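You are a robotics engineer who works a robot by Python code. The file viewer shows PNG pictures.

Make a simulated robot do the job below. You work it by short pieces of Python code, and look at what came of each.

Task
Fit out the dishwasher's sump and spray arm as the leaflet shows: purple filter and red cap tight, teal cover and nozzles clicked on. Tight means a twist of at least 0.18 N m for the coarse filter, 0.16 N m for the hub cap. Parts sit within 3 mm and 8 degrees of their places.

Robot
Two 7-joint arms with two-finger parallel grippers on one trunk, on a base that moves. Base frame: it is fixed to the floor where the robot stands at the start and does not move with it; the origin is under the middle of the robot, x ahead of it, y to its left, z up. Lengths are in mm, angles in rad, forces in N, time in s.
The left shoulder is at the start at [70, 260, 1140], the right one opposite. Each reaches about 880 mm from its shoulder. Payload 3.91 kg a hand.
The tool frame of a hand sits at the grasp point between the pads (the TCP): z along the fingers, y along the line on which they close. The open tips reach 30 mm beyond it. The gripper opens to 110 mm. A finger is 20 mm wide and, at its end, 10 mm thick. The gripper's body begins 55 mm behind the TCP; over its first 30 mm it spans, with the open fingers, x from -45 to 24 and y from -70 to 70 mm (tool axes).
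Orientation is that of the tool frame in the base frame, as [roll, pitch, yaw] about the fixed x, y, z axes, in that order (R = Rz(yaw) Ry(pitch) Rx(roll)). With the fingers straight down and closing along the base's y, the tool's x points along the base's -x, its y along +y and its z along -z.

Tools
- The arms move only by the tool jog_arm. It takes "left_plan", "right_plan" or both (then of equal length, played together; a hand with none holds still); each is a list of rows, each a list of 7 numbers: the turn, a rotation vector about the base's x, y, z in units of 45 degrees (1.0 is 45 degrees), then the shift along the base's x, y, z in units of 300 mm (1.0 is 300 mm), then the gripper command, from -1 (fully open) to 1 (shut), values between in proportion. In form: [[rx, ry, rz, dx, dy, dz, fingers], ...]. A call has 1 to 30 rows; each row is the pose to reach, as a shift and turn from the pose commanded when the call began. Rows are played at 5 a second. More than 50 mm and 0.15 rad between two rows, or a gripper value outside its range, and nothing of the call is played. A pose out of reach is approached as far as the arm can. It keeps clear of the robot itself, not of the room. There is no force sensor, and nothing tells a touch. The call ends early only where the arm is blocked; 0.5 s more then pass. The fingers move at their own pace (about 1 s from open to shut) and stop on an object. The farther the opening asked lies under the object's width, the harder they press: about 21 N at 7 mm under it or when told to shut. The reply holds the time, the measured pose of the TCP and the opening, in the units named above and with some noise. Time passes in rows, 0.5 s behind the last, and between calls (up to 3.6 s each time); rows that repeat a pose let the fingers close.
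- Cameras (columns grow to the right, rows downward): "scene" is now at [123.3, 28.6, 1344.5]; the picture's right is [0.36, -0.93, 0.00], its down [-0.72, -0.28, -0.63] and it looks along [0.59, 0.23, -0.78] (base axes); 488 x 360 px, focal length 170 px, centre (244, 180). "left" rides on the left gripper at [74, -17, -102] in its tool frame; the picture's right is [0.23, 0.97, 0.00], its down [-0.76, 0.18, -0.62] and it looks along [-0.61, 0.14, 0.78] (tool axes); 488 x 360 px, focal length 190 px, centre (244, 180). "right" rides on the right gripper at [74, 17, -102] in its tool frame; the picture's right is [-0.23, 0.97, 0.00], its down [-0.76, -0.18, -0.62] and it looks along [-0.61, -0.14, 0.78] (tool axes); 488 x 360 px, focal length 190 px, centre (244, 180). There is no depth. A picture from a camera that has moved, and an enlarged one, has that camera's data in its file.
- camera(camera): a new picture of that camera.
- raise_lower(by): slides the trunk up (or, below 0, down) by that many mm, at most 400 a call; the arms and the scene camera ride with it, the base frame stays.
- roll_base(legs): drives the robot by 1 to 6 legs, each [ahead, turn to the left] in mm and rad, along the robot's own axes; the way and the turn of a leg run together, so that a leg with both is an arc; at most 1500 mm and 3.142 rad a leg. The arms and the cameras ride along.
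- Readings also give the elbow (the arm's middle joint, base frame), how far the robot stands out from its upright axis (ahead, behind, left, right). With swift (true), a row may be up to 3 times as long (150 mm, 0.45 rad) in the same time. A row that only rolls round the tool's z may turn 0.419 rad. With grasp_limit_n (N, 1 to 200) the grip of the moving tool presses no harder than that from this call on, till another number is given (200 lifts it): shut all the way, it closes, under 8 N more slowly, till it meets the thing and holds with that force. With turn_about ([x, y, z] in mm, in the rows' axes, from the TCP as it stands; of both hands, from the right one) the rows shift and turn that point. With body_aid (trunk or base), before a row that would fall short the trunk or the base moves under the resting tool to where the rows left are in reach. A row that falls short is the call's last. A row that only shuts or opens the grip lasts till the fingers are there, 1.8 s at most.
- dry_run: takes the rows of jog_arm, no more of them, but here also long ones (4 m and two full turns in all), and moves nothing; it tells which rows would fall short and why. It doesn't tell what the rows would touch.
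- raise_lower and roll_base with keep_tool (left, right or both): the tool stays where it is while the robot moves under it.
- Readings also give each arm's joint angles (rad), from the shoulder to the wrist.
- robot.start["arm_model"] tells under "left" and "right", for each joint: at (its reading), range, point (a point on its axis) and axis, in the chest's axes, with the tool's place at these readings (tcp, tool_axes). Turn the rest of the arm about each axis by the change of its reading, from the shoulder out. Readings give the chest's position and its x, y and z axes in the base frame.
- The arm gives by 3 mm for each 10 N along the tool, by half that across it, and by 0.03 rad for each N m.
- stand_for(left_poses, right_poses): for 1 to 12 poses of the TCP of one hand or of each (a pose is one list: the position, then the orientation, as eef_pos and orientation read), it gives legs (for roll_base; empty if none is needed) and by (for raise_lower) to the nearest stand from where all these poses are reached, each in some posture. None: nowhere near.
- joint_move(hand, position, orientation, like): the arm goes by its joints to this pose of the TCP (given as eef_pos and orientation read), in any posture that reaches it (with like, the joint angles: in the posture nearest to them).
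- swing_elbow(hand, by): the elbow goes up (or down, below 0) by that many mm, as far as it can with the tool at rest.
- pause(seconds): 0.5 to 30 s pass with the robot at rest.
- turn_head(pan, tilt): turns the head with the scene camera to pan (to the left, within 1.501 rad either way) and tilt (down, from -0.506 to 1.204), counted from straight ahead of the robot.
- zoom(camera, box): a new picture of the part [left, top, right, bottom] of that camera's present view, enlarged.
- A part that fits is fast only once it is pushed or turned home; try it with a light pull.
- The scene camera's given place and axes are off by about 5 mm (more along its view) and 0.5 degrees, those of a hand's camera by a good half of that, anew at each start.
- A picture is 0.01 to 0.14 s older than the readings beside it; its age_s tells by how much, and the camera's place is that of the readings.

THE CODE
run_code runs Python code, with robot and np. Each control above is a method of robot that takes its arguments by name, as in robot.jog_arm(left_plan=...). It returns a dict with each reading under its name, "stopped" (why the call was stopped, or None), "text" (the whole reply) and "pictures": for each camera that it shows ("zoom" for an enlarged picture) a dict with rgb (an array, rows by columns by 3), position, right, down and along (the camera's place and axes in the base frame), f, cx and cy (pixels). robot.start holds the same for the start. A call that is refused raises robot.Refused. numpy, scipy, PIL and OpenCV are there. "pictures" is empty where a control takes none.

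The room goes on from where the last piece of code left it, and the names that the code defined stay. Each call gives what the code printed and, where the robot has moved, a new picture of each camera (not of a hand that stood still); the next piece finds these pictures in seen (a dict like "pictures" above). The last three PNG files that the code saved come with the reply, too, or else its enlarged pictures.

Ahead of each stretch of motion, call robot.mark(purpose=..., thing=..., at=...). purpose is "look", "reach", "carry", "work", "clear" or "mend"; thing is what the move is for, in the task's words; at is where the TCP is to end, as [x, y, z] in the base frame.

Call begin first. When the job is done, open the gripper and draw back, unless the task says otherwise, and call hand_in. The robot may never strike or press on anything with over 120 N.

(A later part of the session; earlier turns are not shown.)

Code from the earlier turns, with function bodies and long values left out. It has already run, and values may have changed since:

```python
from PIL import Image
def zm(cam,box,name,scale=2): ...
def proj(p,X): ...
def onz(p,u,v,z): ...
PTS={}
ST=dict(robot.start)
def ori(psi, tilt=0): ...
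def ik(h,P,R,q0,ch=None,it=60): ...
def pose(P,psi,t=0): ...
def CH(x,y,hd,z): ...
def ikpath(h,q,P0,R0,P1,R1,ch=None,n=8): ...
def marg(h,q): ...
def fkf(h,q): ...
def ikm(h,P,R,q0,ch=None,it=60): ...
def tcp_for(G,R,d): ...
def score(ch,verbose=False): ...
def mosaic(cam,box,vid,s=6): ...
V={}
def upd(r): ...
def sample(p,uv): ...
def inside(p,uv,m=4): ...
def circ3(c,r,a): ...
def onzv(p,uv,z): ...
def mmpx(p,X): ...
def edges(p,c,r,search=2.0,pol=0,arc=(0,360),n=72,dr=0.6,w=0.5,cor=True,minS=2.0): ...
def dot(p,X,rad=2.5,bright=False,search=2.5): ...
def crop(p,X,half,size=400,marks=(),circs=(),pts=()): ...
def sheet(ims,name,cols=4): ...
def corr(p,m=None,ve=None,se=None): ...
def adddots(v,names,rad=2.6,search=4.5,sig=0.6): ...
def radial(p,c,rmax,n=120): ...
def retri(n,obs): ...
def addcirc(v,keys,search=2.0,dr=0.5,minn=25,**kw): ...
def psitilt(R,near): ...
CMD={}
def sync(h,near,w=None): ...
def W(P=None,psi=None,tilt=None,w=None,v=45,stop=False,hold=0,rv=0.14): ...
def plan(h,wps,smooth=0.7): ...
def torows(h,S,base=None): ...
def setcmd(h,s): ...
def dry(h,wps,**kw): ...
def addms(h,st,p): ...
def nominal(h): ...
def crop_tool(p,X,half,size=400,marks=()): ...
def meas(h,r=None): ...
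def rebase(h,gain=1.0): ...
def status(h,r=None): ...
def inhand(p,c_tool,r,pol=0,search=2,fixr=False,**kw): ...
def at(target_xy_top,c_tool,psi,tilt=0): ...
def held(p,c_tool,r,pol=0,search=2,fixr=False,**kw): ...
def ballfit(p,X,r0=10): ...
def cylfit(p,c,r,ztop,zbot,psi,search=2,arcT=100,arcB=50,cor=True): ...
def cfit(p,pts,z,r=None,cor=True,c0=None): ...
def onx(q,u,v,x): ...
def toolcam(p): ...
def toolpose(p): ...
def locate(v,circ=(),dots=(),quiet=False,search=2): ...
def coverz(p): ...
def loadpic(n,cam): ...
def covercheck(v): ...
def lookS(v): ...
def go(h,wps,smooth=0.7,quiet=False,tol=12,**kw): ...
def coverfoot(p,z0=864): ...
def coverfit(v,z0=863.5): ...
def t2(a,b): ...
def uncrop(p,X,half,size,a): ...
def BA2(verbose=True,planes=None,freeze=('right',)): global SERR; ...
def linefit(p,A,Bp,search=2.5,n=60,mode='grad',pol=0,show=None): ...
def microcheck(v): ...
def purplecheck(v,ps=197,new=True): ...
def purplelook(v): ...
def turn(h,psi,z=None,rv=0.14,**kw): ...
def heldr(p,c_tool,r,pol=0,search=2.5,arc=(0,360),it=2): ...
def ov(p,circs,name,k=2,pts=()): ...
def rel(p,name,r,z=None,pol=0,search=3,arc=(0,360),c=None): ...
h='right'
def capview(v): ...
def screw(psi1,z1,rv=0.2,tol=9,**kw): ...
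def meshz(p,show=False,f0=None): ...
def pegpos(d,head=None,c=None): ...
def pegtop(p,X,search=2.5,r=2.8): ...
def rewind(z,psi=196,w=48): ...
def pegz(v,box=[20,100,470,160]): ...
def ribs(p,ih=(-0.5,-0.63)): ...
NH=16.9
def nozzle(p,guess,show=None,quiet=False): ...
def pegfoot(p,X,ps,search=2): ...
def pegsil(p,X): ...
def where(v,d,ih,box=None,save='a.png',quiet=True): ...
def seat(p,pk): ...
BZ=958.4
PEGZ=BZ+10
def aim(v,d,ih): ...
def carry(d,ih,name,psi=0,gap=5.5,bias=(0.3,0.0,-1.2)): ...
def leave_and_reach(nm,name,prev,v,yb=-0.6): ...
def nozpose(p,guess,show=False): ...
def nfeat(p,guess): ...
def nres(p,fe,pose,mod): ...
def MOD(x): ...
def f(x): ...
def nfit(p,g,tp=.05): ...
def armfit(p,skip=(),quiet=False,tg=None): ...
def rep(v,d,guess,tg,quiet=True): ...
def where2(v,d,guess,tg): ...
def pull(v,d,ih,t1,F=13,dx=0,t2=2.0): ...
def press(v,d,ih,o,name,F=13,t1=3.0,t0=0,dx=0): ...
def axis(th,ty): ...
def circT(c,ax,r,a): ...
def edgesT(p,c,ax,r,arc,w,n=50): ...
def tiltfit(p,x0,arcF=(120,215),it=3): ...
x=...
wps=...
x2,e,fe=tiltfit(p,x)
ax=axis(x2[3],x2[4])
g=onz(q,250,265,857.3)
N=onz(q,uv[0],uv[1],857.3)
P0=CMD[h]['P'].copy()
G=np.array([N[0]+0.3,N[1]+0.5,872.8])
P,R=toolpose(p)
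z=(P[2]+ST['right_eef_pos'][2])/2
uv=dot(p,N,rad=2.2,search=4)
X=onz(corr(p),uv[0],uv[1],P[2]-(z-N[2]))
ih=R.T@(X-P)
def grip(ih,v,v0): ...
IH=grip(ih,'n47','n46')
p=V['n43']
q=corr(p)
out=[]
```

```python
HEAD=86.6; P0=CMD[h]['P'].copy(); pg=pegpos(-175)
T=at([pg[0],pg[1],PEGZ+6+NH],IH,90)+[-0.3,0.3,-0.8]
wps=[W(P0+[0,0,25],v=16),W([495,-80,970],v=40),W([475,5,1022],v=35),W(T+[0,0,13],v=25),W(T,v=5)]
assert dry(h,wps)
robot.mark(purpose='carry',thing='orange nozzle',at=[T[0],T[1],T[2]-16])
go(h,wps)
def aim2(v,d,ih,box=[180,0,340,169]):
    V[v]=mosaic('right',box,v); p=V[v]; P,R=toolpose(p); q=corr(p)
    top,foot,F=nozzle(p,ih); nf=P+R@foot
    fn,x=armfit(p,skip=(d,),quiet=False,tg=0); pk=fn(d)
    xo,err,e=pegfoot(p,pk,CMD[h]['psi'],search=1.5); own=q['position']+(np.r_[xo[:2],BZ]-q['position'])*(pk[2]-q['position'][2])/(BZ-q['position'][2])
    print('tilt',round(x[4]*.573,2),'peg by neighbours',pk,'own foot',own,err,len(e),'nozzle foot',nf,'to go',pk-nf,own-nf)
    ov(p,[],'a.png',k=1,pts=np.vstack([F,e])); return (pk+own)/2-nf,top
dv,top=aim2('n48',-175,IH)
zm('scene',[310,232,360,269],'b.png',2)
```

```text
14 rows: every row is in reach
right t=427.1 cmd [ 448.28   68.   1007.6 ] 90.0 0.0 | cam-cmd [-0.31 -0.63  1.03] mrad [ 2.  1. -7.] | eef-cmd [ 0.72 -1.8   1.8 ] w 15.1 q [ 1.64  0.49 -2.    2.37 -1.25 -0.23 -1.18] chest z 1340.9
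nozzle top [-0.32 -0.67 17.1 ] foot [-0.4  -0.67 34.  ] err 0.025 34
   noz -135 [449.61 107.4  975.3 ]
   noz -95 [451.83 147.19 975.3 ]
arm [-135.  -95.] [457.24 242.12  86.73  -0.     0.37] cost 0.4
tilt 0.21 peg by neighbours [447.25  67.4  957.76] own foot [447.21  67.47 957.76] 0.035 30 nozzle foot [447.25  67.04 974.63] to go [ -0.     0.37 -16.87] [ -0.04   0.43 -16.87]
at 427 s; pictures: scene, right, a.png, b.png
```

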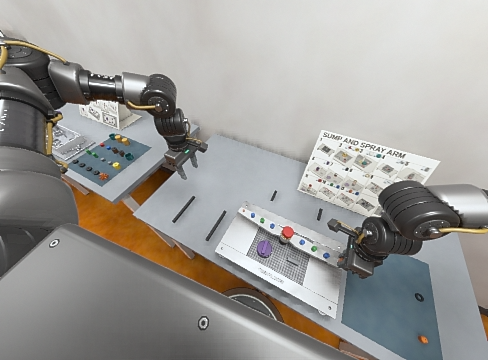

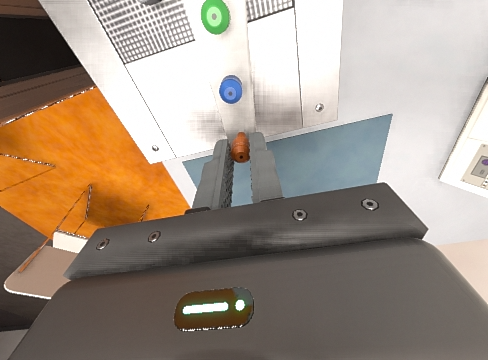

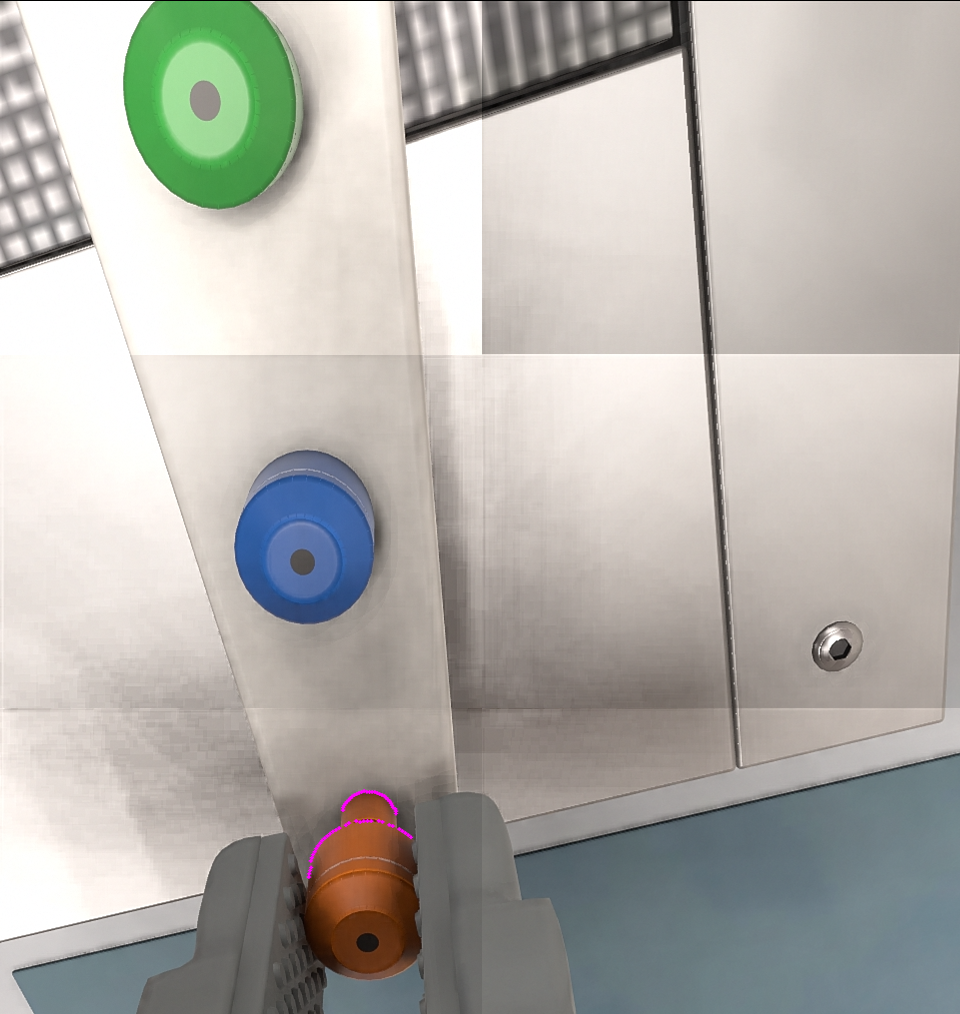

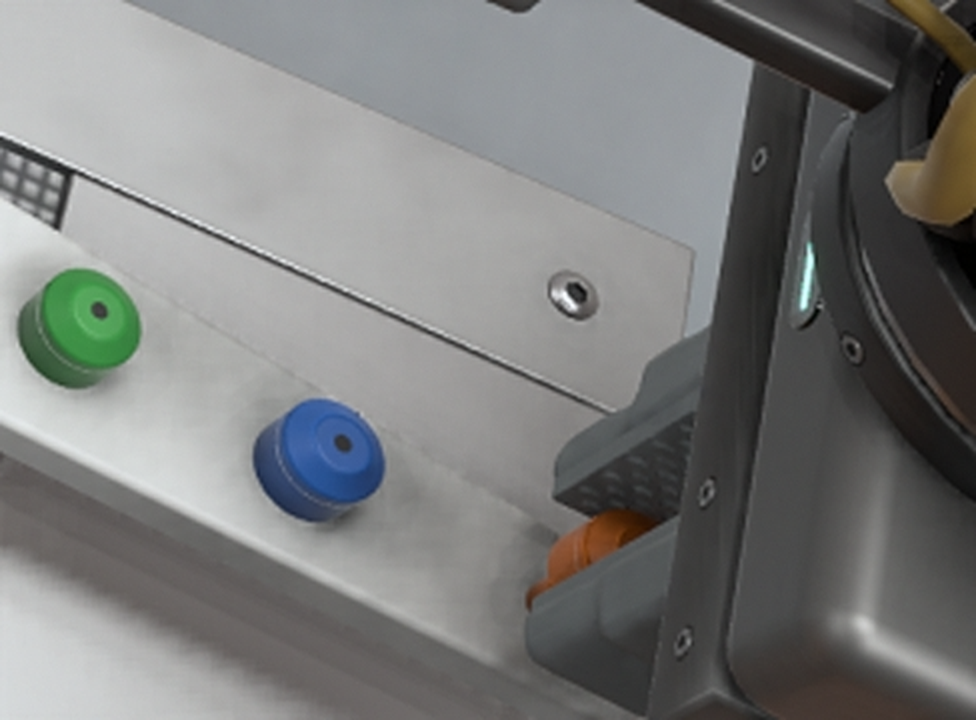

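```python
def where3(v,d,guess,tg,box=[180,0,340,169]):
    V[v]=mosaic('right',box,v); p=V[v]; P,R=toolpose(p); o,tp=rep(v,d,guess,tg); print('nozzle tilt',nfit(p,guess)[2])
    sheet([crop(p,P+R@tp-[0,0,10],22,500)],'a.png',1); return o,tp
P0=CMD[h]['P'].copy()
go(h,[W(P0+[0,0.3,-5.2],v=2.5)],tol=6)
o,tp=where3('n49',-175,IH,0)
p=V['n49']; P,R=toolpose(p); print('with known depth',P+R@nozzle(p,IH)[1]-armfit(p,skip=(-175,),quiet=True,tg=0)[0](-175))
```

```text
right t=428.1 cmd [ 448.28   68.3  1002.4 ] 90.0 0.0 | cam-cmd [0.03 2.31 1.27] mrad [ 0.  2. -7.] | eef-cmd [-0.58  0.3   1.2 ] w 15.1 q [ 1.63  0.48 -2.    2.36 -1.24 -0.24 -1.18] chest z 1340.9
Traceback (most recent call last):
  File "code201", line 6, in <module>
    o,tp=where3('n49',-175,IH,0)
         ~~~~~~^^^^^^^^^^^^^^^^^
  File "code201", line 2, in where3
    V[v]=mosaic('right',box,v); p=V[v]; P,R=toolpose(p); o,tp=rep(v,d,guess,tg); print('nozzle tilt',nfit(p,guess)[2])
                                                              ~~~^^^^^^^^^^^^^^
  File "code189", line 26, in rep
    print(v,'top',tp,'| heading',round(x[2],2),'tilt',round(x[4]*.573,2),'blade z',round(pk[2],2),'foot - peg foot',P+R@ft-pk,'seat',seat(p,pk)); return P+R@ft-pk,tp
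                                                                                                                                     ~~~~^^^^^^
  File "code162", line 8, in seat
    q=corr(p); uv=dot(p,pk+[0,0,NH],rad=2.2,search=4); a=onz(q,uv[0],uv[1],pk[2]+NH); b=onz(q,uv[0],uv[1],pk[2]+NH+1); d=(b-a)[:2]
                                                               ~~^^^
TypeError: 'NoneType' object is not subscriptable
at 428 s; pictures: scene, right, 2166_zoom.png, 2167_zoom.png, 2168_zoom.png
```

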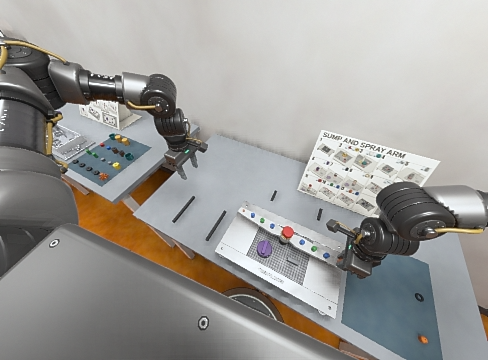

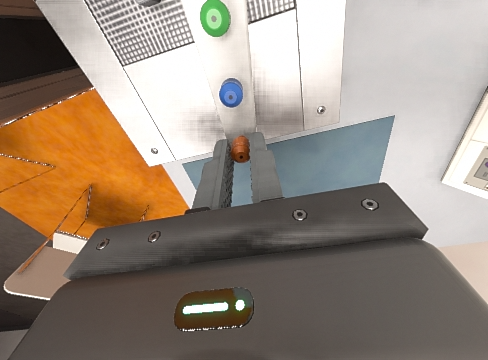

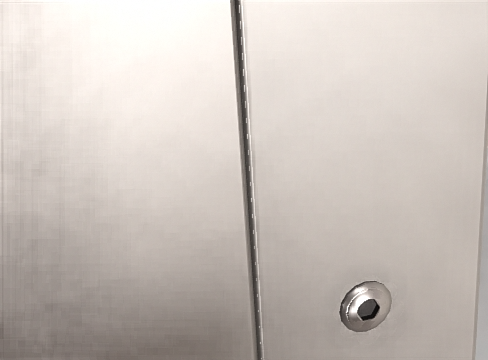

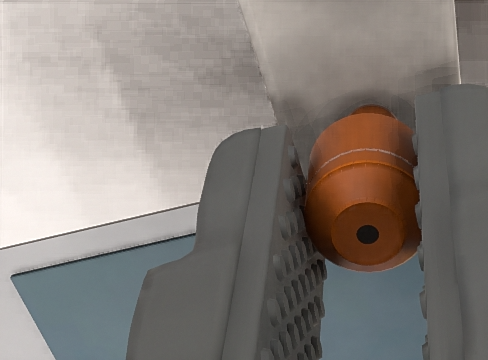

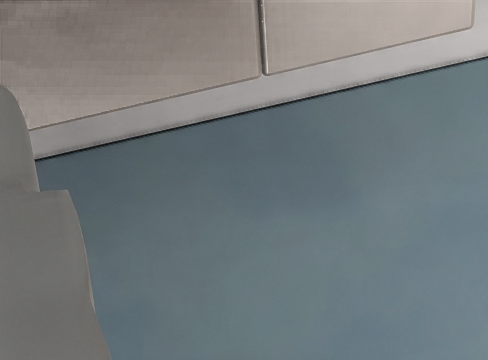

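```python
_seat=seat
def seat(p,pk):
    try: return _seat(p,pk)
    except Exception: return None
o,tp=rep('n49',-175,IH,0,quiet=False)
p=V['n49']; P,R=toolpose(p); nf=P+R@nozzle(p,IH)[1]; pk=armfit(p,skip=(-175,),quiet=True,tg=0)[0](-175); print('with known depth',nf-pk)
e=edges(p,pk,3.95,search=.8,dr=.05,w=.3,arc=(103-40,103+40),n=20); print(cfit(p,e,pk[2],r=3.95,c0=pk),pk)
sheet([crop(p,nf,16,700,pts=e)],'a.png',1)
```

```text
noz -135 [450.11 109.53 975.3 ]
   noz -95 [452.33 149.27 975.3 ]
arm [-135.  -95.] [457.7  244.21  86.74  -0.1    0.39] cost 1.6
n49 top [-0.79 -0.8  17.94] | heading 86.74 tilt 0.23 blade z 957.61 foot - peg foot [-0.33  0.39 11.21] seat None
nozzle top [-0.32 -0.66 17.1 ] foot [-0.41 -0.68 34.  ] err 0.017 40
with known depth [-0.21  0.73 12.06]
(array([447.77,  69.55,   3.95]), 0.035, 19) [447.75  69.49 957.61]
at 428 s; pictures: a.png
```

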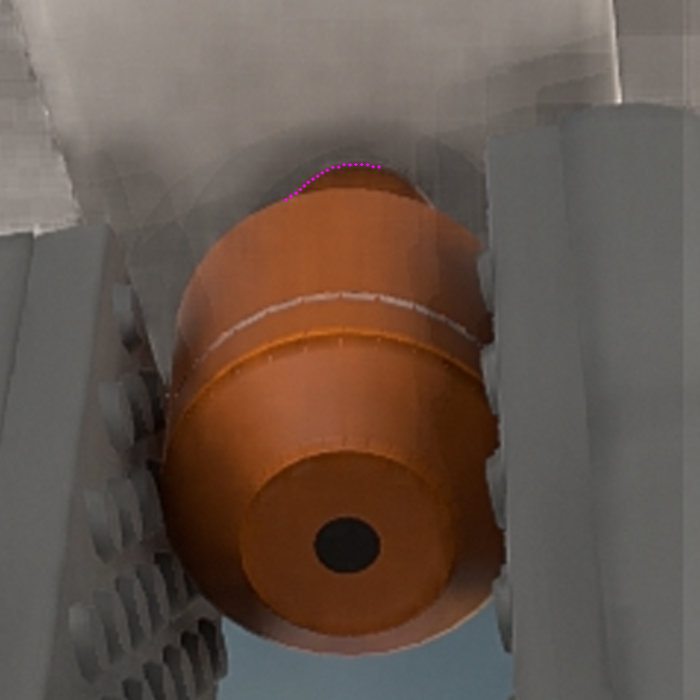

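```python
P0=CMD[h]['P'].copy()
robot.mark(purpose='work',thing='orange nozzle',at=[P0[0],P0[1]-1,P0[2]-21])
go(h,[W(P0+[0.2,-0.8,-0.6],v=1.0),W(P0+[0.2,-1.3,-13.5],v=2.6)],smooth=0.5,tol=8)
o,tp=where3('n50',-175,IH,2.7)
```

```text
right t=429.9 cmd [448.48  67.   988.9 ] 90.0 0.0 | cam-cmd [-0.71  0.46  6.  ] mrad [ 0. -1. -4.] | eef-cmd [-0.98  1.1   5.1 ] w 15.1 q [ 1.6   0.48 -2.    2.35 -1.24 -0.27 -1.2 ] chest z 1341.2
n50 top [-0.81 -0.83 18.  ] | heading 88.27 tilt 2.33 blade z 951.44 foot - peg foot [-5.16  1.08  8.56] seat (-9.28, 'depth in hand', 35.84)
nozzle tilt [0.02 0.18]
at 430 s; pictures: scene, right, a.png
```

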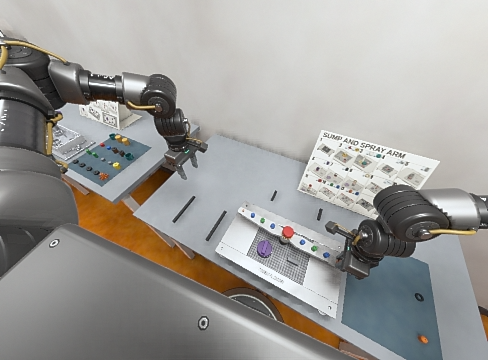

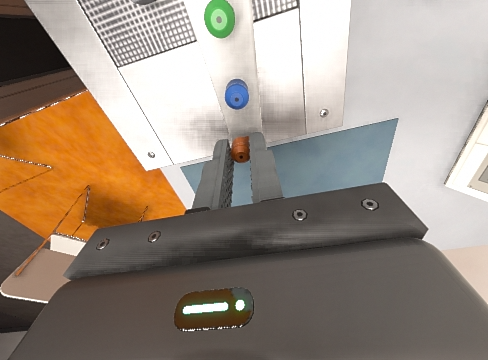

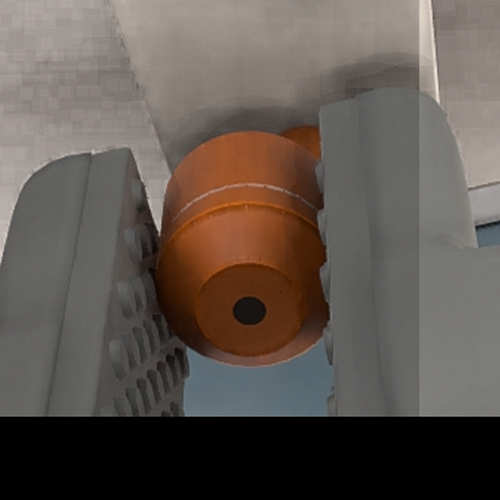

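```python
p=V['n50']; P,R=toolpose(p); im0=crop(p,P+R@np.array([0,0,32]),16,700)
zm('scene',[235,195,355,285],'b.png',2)
P0=CMD[h]['P'].copy()
robot.mark(purpose='mend',thing='orange nozzle',at=[P0[0]+5,P0[1],1003.5])
go(h,[W([P0[0],P0[1],1001.5],v=5),W([P0[0]+4.8,P0[1]+0.3,1004],v=3)],smooth=0.5)
HEAD=88.2
dv,top=aim2('n51',-175,IH)
p=V['n51']; P,R=toolpose(p); sheet([im0,crop(p,P+R@np.array([0,0,32]),16,700)],'a.png',2)
```

```text
right t=431.4 cmd [ 453.28   67.3  1004.  ] 90.0 0.0 | cam-cmd [ 0.72 -0.88  1.43] mrad [ 0.  1. -8.] | eef-cmd [ 0.22 -0.3   0.  ] w 15.1 q [ 1.63  0.49 -1.99  2.35 -1.25 -0.23 -1.2 ] chest z 1340.8
nozzle top [-0.32 -0.69 17.1 ] foot [-0.47 -0.66 34.  ] err 0.025 37
   noz -135 [454.92 106.85 975.3 ]
   noz -95 [456.01 146.82 975.3 ]
arm [-135.  -95.] [458.58 241.8   88.45  -0.01   0.02] cost 0.0
tilt 0.01 peg by neighbours [453.84  66.86 958.36] own foot [453.8   67.03 958.36] 0.037 29 nozzle foot [453.29  65.97 971.43] to go [  0.55   0.89 -13.07] [  0.51   1.06 -13.07]
at 431 s; pictures: scene, right, b.png, a.png
```

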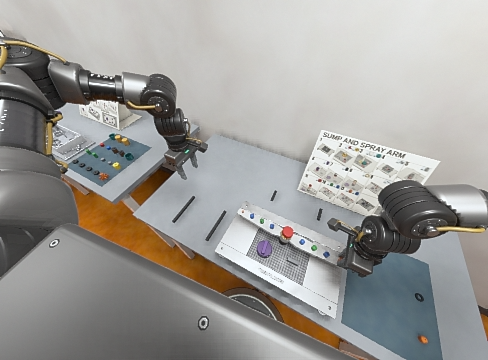

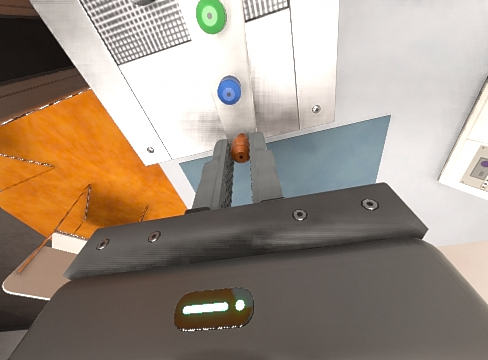

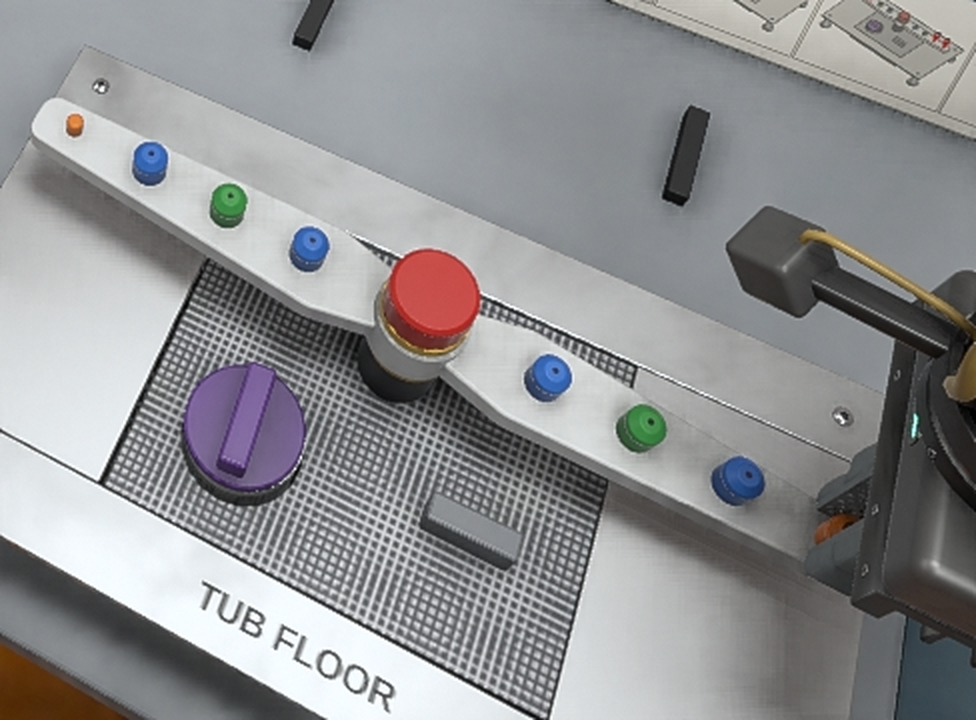

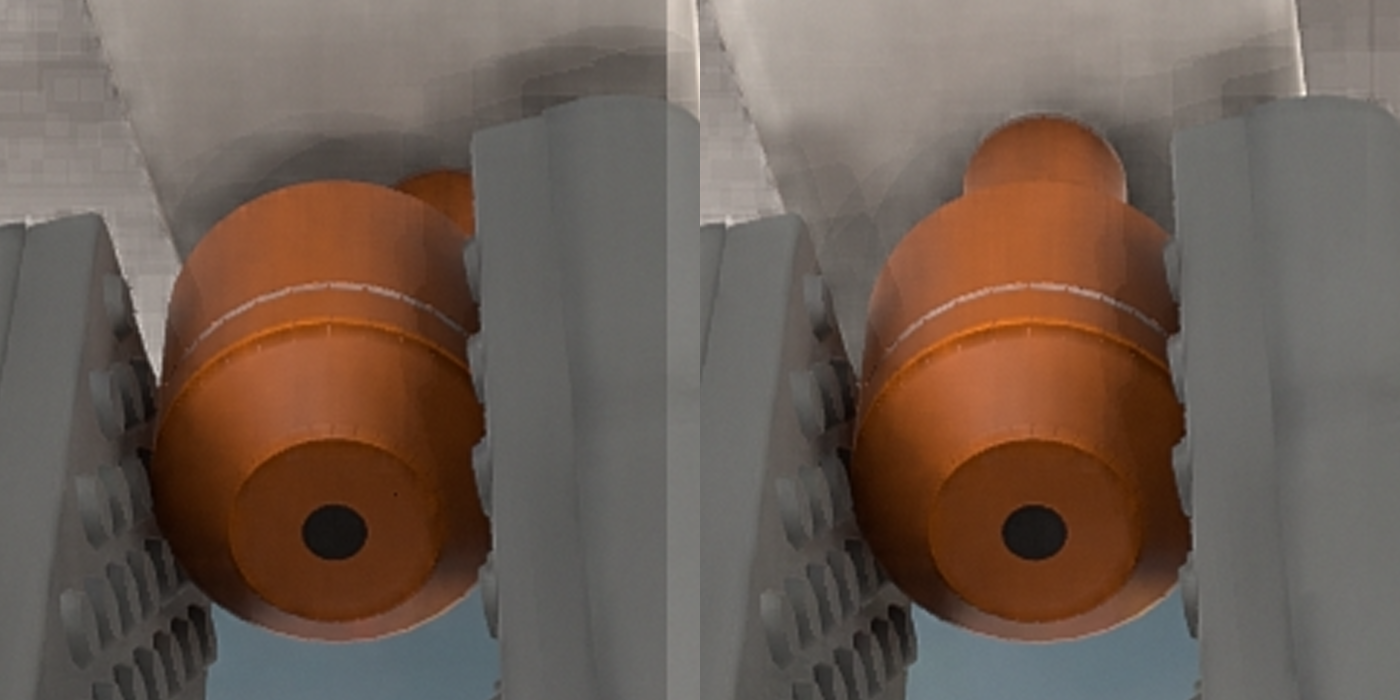

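```python
def step(v,d,dP,tg=0,vv=1.2):
    go(h,[W(CMD[h]['P']+dP,v=vv)],smooth=0.4,tol=9)
    V[v]=mosaic('right',[180,0,340,169],v); p=V[v]; P,R=toolpose(p); top,foot,F=nozzle(p,IH,quiet=True); nf=P+R@foot
    fn,x=armfit(p,skip=(d,),quiet=True,tg=tg); pk=fn(d); print(v,'in hand',top,foot,'heading',round(x[2],2),'tilt',round(x[4]*.573,2),'blade z',round(pk[2],2),'foot - peg foot',nf-pk)
    return nf-pk,crop(p,P+R@np.array([0,0,32]),16,500)
robot.mark(purpose='work',thing='orange nozzle',at=[454,68,982])
o,im1=step('n52',-175,[0.45,0.7,-1.8])
sheet([im1],'a.png',1)
```

```text
right t=432.4 cmd [ 453.73   68.   1002.2 ] 90.0 0.0 | cam-cmd [-0.4  -0.09  2.26] mrad [-1.  2. -5.] | eef-cmd [-0.13  1.    2.  ] w 15.1 q [ 1.63  0.49 -1.99  2.34 -1.25 -0.23 -1.21] chest z 1340.8
n52 in hand [-0.32 -0.7  17.1 ] [-0.46 -0.65 34.  ] heading 88.54 tilt -0.01 blade z 958.5 foot - peg foot [ 0.05  0.74 11.96]
at 432 s; pictures: scene, a.png
```

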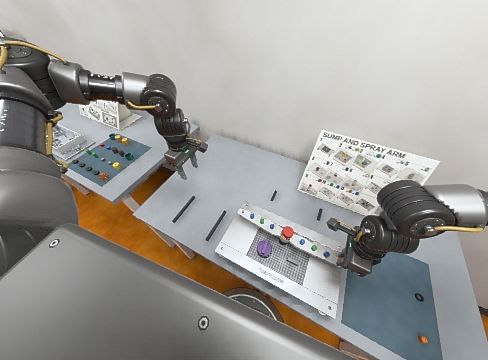

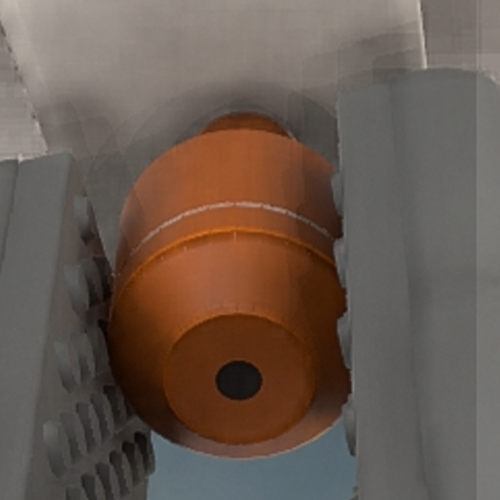

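```python
V['s13']=mosaic('scene',[290,215,371,274],'s13'); s_=V['s13']; qs=corr(s_); p=V['n52']; P,R=toolpose(p)
fn,x=armfit(p,skip=(-175,),quiet=True,tg=0); pk=fn(-175); nf=P+R@nozzle(p,IH,quiet=True)[1]
offs=[]
for d in(-135,-95,-55):
    gd=fn(d)+[0,0,NH]; ug=dot(s_,gd,rad=2.4,search=4); offs.append(ug-proj(qs,gd))
print(offs); off=offs[0]
s2=dict(s_); s2['cx']=s_['cx']+off[0]; s2['cy']=s_['cy']+off[1]
sheet([crop(s2,pk+[0,0,12],24,900,circs=[(pk,4),(pk+[0,0,9],4),(nf,8),(nf+[0,0,13.4],8)]),crop(s2,pk+[0,0,12],24,900)],'a.png',2)
```

```text
[array([-1.63, -2.11]), array([-0.93, -2.08]), array([-1.06, -2.39])]
at 432 s; pictures: a.png
```

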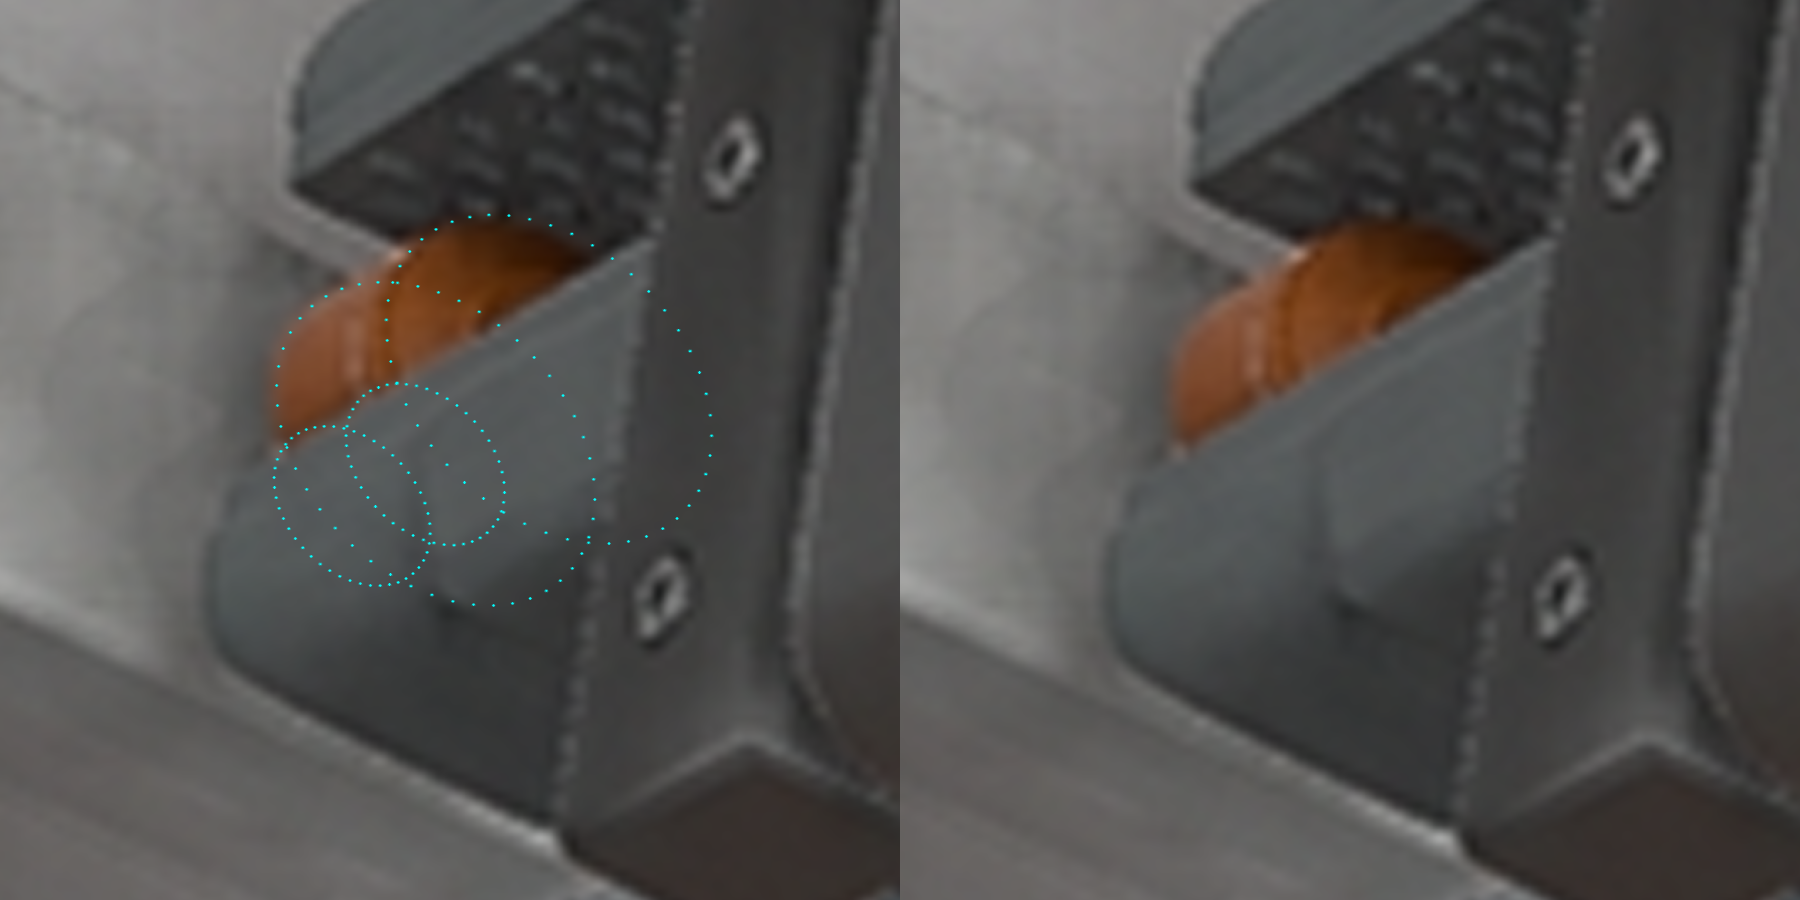

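```python
o,im1=step('n53',-175,[0,-0.8,-1.2])
sheet([im1],'a.png',1)
```

```text
right t=433.4 cmd [ 453.73   67.2  1001.  ] 90.0 0.0 | cam-cmd [-0.44  0.15  0.86] mrad [-0.  1. -7.] | eef-cmd [-0.13 -0.3   0.7 ] w 15.1 q [ 1.62  0.49 -1.99  2.34 -1.25 -0.24 -1.21] chest z 1340.8
n53 in hand [-0.33 -0.7  17.1 ] [-0.44 -0.67 34.  ] heading 88.9 tilt 0.07 blade z 958.19 foot - peg foot [-2.16 -0.09  9.67]
at 434 s; pictures: scene, a.png
```

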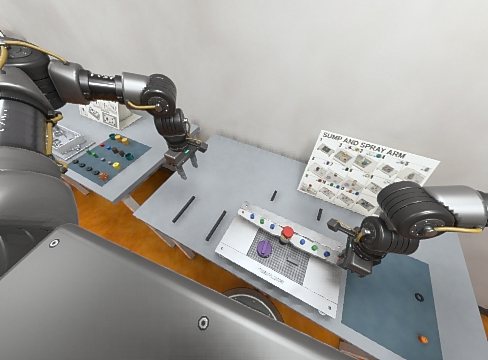

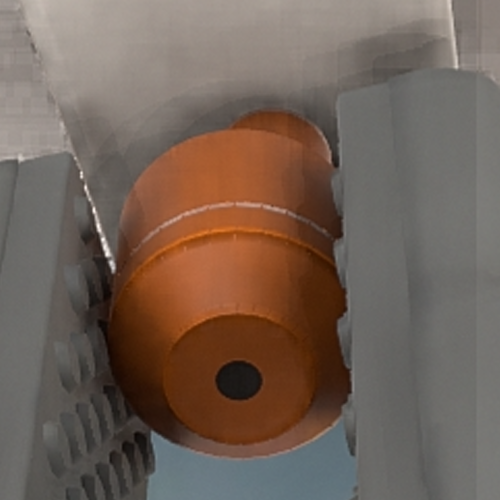

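```python
for v in('n48','n49','n50','n51','n52','n53'):
    p=V[v]; q=corr(p); P,R=toolpose(p); S=PTS['sFR']; e=edges(p,S+[0,0,.3],4.3,search=2.5,dr=.6,w=.3,n=48); x,err,n=cfit(p,e,S[2]+.3,c0=S); off=x[:2]-S[:2]
    o=[]
    for d in(-135,-95):
        HEAD=87.7; c=pegpos(d)+[0,0,NH-10-(5 if v=='n50' else 0)]; uv=dot(p,c,rad=2.2,search=4.5); o.append(onz(q,uv[0],uv[1],c[2])[:2]-off)
    print(v,'screw r',round(x[2],2),'off',off,'TCP',P[:2]-off,round(P[2],1),'noz-135',o[0],'noz-95',o[1])
HEAD=88.8
```

```text
n48 screw r 4.52 off [-1.54 -0.41] TCP [449.5   67.77] 1008.6 noz-135 [451.15 107.8 ] noz-95 [453.37 147.6 ]
n49 screw r 4.36 off [-1.28  1.86] TCP [449.58  68.74] 1003.7 noz-135 [451.39 107.66] noz-95 [453.61 147.41]
n50 screw r 4.55 off [-0.99 -1.63] TCP [448.76  69.09] 994.9 noz-135 [454.41 106.71] noz-95 [455.44 146.64]
n51 screw r 4.54 off [ 0.16 -1.17] TCP [453.84  67.59] 1005.4 noz-135 [454.76 108.02] noz-95 [455.86 147.99]
n52 screw r 4.55 off [-1.05 -1.26] TCP [454.38  69.17] 1004.5 noz-135 [454.63 107.9 ] noz-95 [455.61 147.92]
n53 screw r 4.54 off [-0.63 -0.42] TCP [453.82  67.58] 1001.8 noz-135 [456.08 107.25] noz-95 [456.83 147.2 ]
at 434 s; pictures: none, as the robot has not moved
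```

```python
o,im1=step('n54',-175,[1.9,0,0])
sheet([im1],'a.png',1)
```

```text
right t=434.4 cmd [ 455.63   67.2  1001.  ] 90.0 0.0 | cam-cmd [0.61 0.1  0.6 ] mrad [ 0.  1. -6.] | eef-cmd [ 0.57 -0.5  -0.5 ] w 15.1 q [ 1.62  0.5  -1.99  2.33 -1.25 -0.24 -1.22] chest z 1340.8
n54 in hand [-0.33 -0.7  17.1 ] [-0.45 -0.69 34.  ] heading 87.14 tilt 0.17 blade z 957.85 foot - peg foot [ 6.05 -0.45  9.75]
at 434 s; pictures: scene, a.png
```

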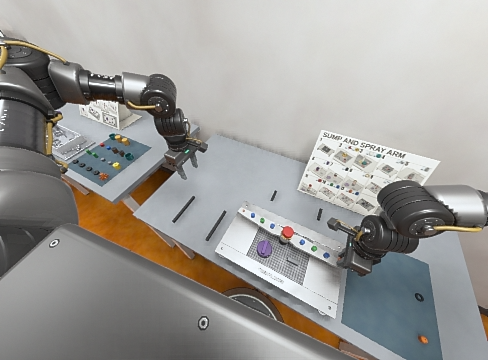

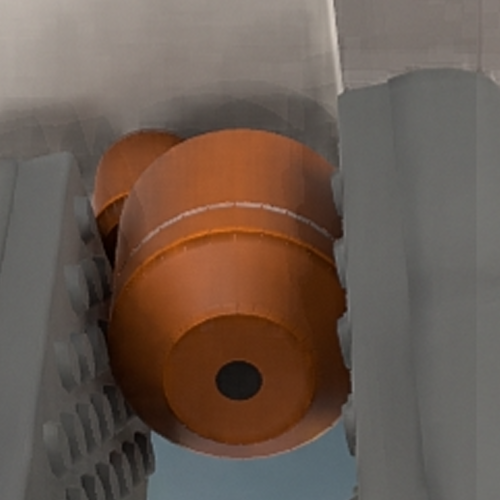

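```python
p=V['r64']; q=corr(p); u=np.array([np.cos(np.radians(91.2)),np.sin(np.radians(91.2)),0]); n=np.array([u[1],-u[0],0]); c=np.array([457.74,242.1,0])
pts=[]
for d in np.arange(100,200,5):
    for wv,z in((13,958.4),(-13,958.4),(-13,946.4)): pts.append(c+u*d+n*wv+[0,0,z])
im=crop(p,c+u*165+[0,0,955],48,900,marks=pts)
p2=V['n36']; im2=crop(p2,[455,405,955],48,900)
sheet([im,im2],'a.png',2)
h='left'; print(CMD[h],ST['left_joint angles'])
for tl in(90,80,70):
    G=np.array([454.5,441,946.])
    print(tl,end=' '); dry(h,[W([470,600,1030],tilt=tl*.6),W(G+[0,55,12],tilt=tl,w=66),W(G,v=15)])
    q_,e_,el=ikm('left',G,ori(-88.9,tl),ST['left_joint angles']); print(q_,e_,el)
h='right'
```

```text
{'P': array([ 480.,  660., 1075.]), 'R': array([[ 0.02, -1.  ,  0.  ],
       [-1.  , -0.02,  0.  ],
       [ 0.  ,  0.  , -1.  ]]), 'psi': np.float64(-88.9), 'tilt': np.float64(0.0), 'w': np.float64(58.0)} [1.932, 0.93, -2.135, 1.997, -1.237, 0.082, -2.224]
90 17 rows: every row is in reach
[ 0.88  0.85 -1.83  1.53  0.15  0.97 -2.34] 3.1692891158700547e-10 [ 278.34  776.51 1159.06]
80 16 rows: every row is in reach
[ 0.98  0.89 -1.86  1.64 -0.03  0.78 -2.41] 5.617632320246129e-10 [ 283.01  788.85 1185.69]
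70 15 rows: every row is in reach
[ 1.05  0.92 -1.85  1.74 -0.19  0.59 -2.44] 7.208562703030958e-10 [ 286.53  796.14 1205.49]
at 434 s; pictures: scene, a.png
```

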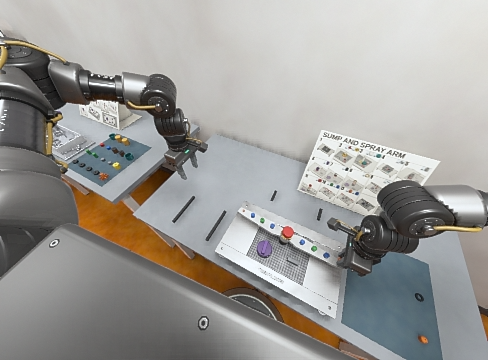

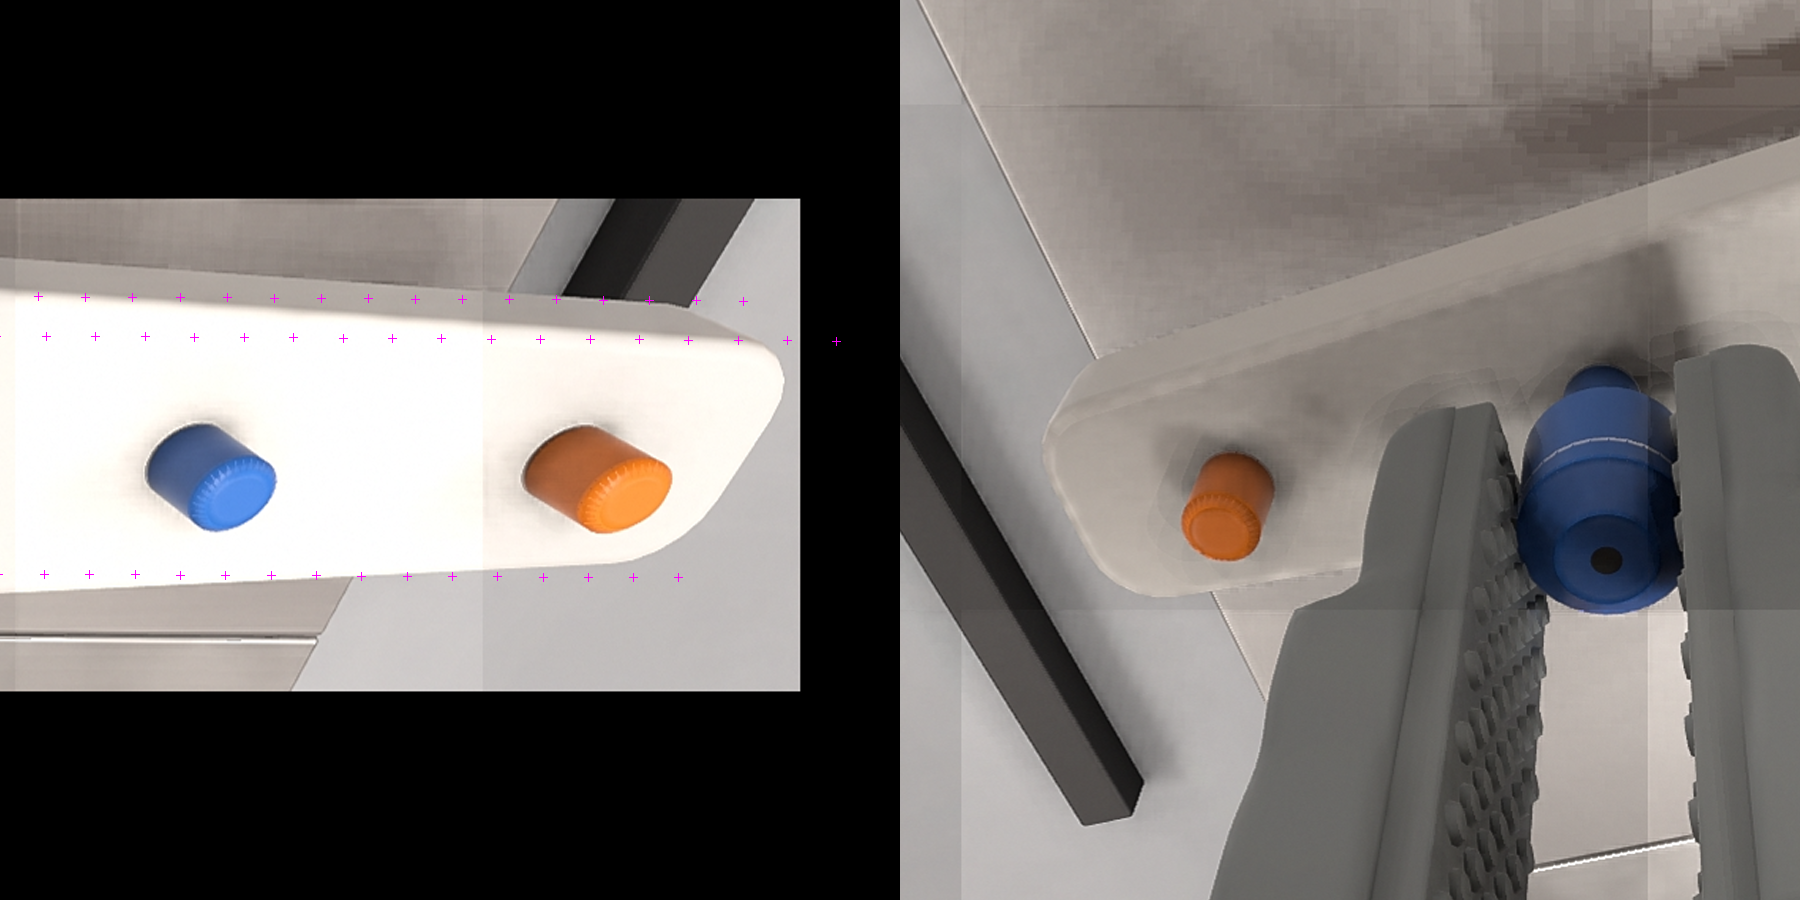

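```python
h='right'; P0=CMD[h]['P'].copy(); HEAD=91.1; pg=pegpos(-175)
T=at([pg[0],pg[1],PEGZ+8+NH],IH,90)+[-0.3,0.0,-0.8]
robot.mark(purpose='mend',thing='orange nozzle',at=list(T))
go(h,[W([P0[0],P0[1],T[2]+1],v=5),W(T,v=4)],smooth=0.5)
h='left'; GL=np.array([453.9,440,951.3]); dirL=ori(-88.9,80)[:,2]
wps=[W([470,600,1035],tilt=45,w=66),W(GL-dirL*60+[3,0,10],tilt=78),W(GL-dirL*38+[3,0,0],tilt=80,v=15)]
assert dry(h,wps)
robot.mark(purpose='reach',thing='spray arm',at=list(GL))
go(h,wps)
V['l20']=mosaic('left',[170,30,330,209],'l20'); p=V['l20']; P,R=toolpose(p); HEAD=87.1
for d in(175,):
    print(pegsil(p,pegpos(d)),pegpos(d))
for d in(135,95,55):
    c=pegpos(d)+[0,0,NH-10]; print(d,proj(corr(p),c))
ov(p,[(pegpos(175),3),(pegpos(175)-[0,0,10],4),(pegpos(135)+[0,0,NH-10],4),(pegpos(135)-[0,0,10],8)],'a.png',k=1)
zm('scene',[195,170,295,245],'b.png',2)
```

```text
right t=435.8 cmd [ 462.02   67.43 1009.6 ] 90.0 0.0 | cam-cmd [ 0.78 -0.74  1.14] mrad [ 0.  2. -7.] | eef-cmd [ 0.38 -3.03  0.1 ] w 15.1 q [ 1.64  0.51 -1.98  2.33 -1.25 -0.2  -1.24] chest z 1340.8
14 rows: every row is in reach
left t=439.0 cmd [456.18 477.42 957.9 ] -88.9 80.0 | cam-cmd [-1.29  0.52 -0.36] mrad [-1.  2.  3.] | eef-cmd [-0.88  1.18  1.2 ] w 65.8 q [ 0.99  0.96 -1.84  1.62 -0.07  0.87 -2.42] chest z 1340.8
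(array([467.47, 413.05,  -0.1 ]), 0.06038796784815398) [467.15 416.78 968.4 ]
135 [451.38 325.43]
95 [474.71 240.4 ]
55 [492.69 174.89]
at 439 s; pictures: scene, right, left, a.png, b.png
```

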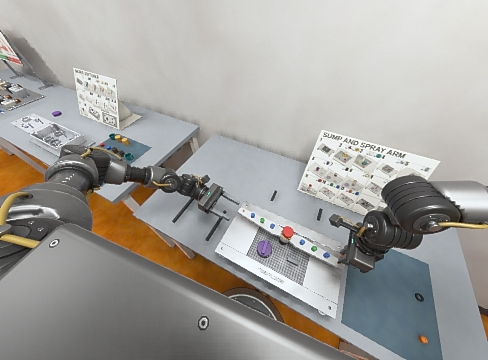

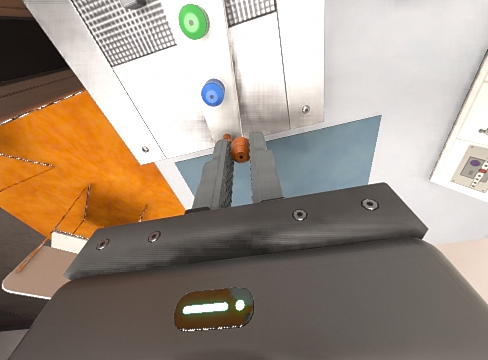

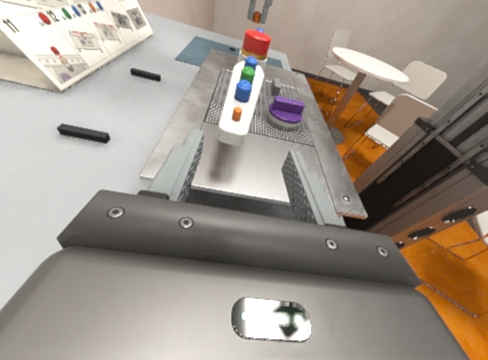

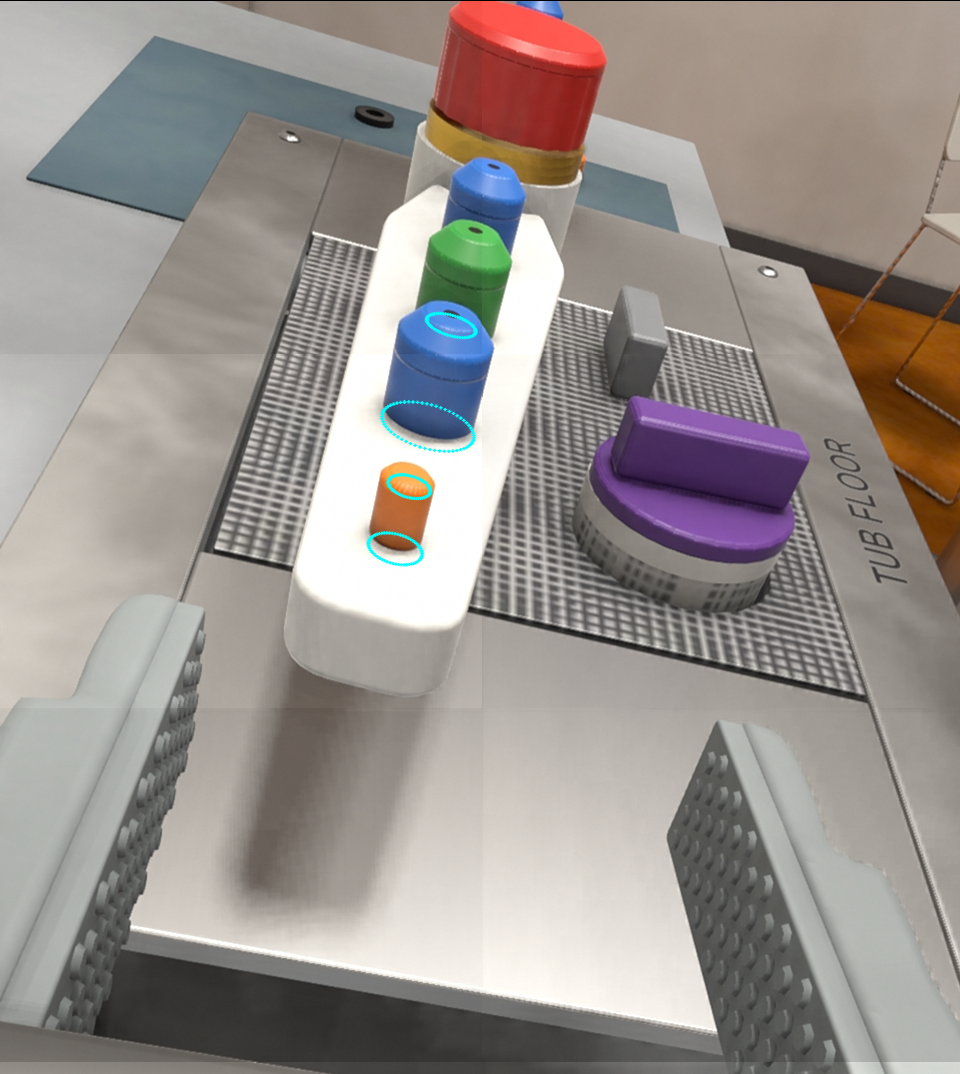

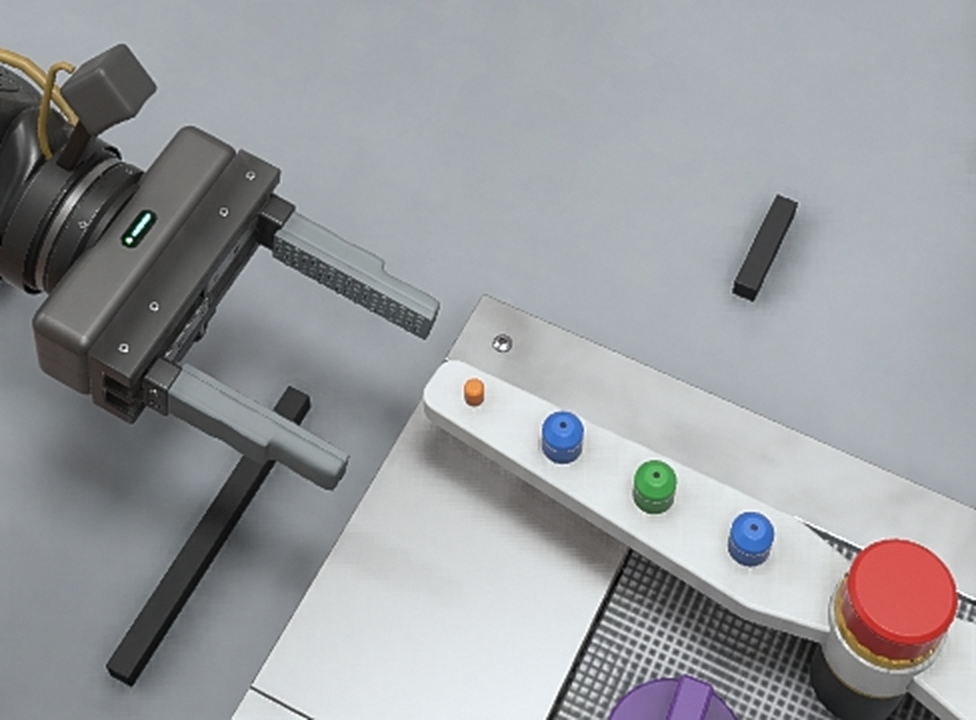

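```python
GL=np.array([454.6,439.5,951.6])
go(h,[W(GL+[1,0,0],v=10),W(GL,w=52,v=2),W(w=40,hold=1),W(w=30,hold=1),W(w=0,hold=1)],smooth=0.5,tol=7)
V['l21']=mosaic('left',[170,30,330,209],'l21'); p=V['l21']; HEAD=91.1
print(pegsil(p,pegpos(175)),pegpos(175))
Image.fromarray(p['rgb']).save('c.png')
h='right'
dv,top=aim2('n55',-175,IH)
zm('scene',[225,185,355,283],'b.png',2)
```

```text
left t=441.8 cmd [454.6 439.5 951.6] -88.9 80.0 | cam-cmd [-0.29  0.12 -1.59] mrad [1. 1. 6.] | eef-cmd [-1.3  0.7  0.5] w 26.5 q [ 0.98  0.9  -1.85  1.65 -0.02  0.78 -2.41] chest z 1343.5
(array([454.81, 414.28,  -0.14]), 0.06337331676083448) [454.94 416.97 968.4 ]
nozzle top [-0.33 -0.7  17.1 ] foot [-0.47 -0.66 34.  ] err 0.027 35
   noz -135 [460.39 105.75 975.3 ]
   noz -95 [459.45 146.01 975.3 ]
arm [-135.  -95.] [457.39 240.85  91.33   0.19  -0.57] cost 0.8
tilt -0.32 peg by neighbours [461.44  65.9  959.58] own foot [461.45  66.31 959.58] 0.026 30 nozzle foot [461.99  65.89 976.96] to go [ -0.55   0.01 -17.38] [ -0.55   0.41 -17.38]
at 442 s; pictures: scene, left, c.png, a.png, b.png
```

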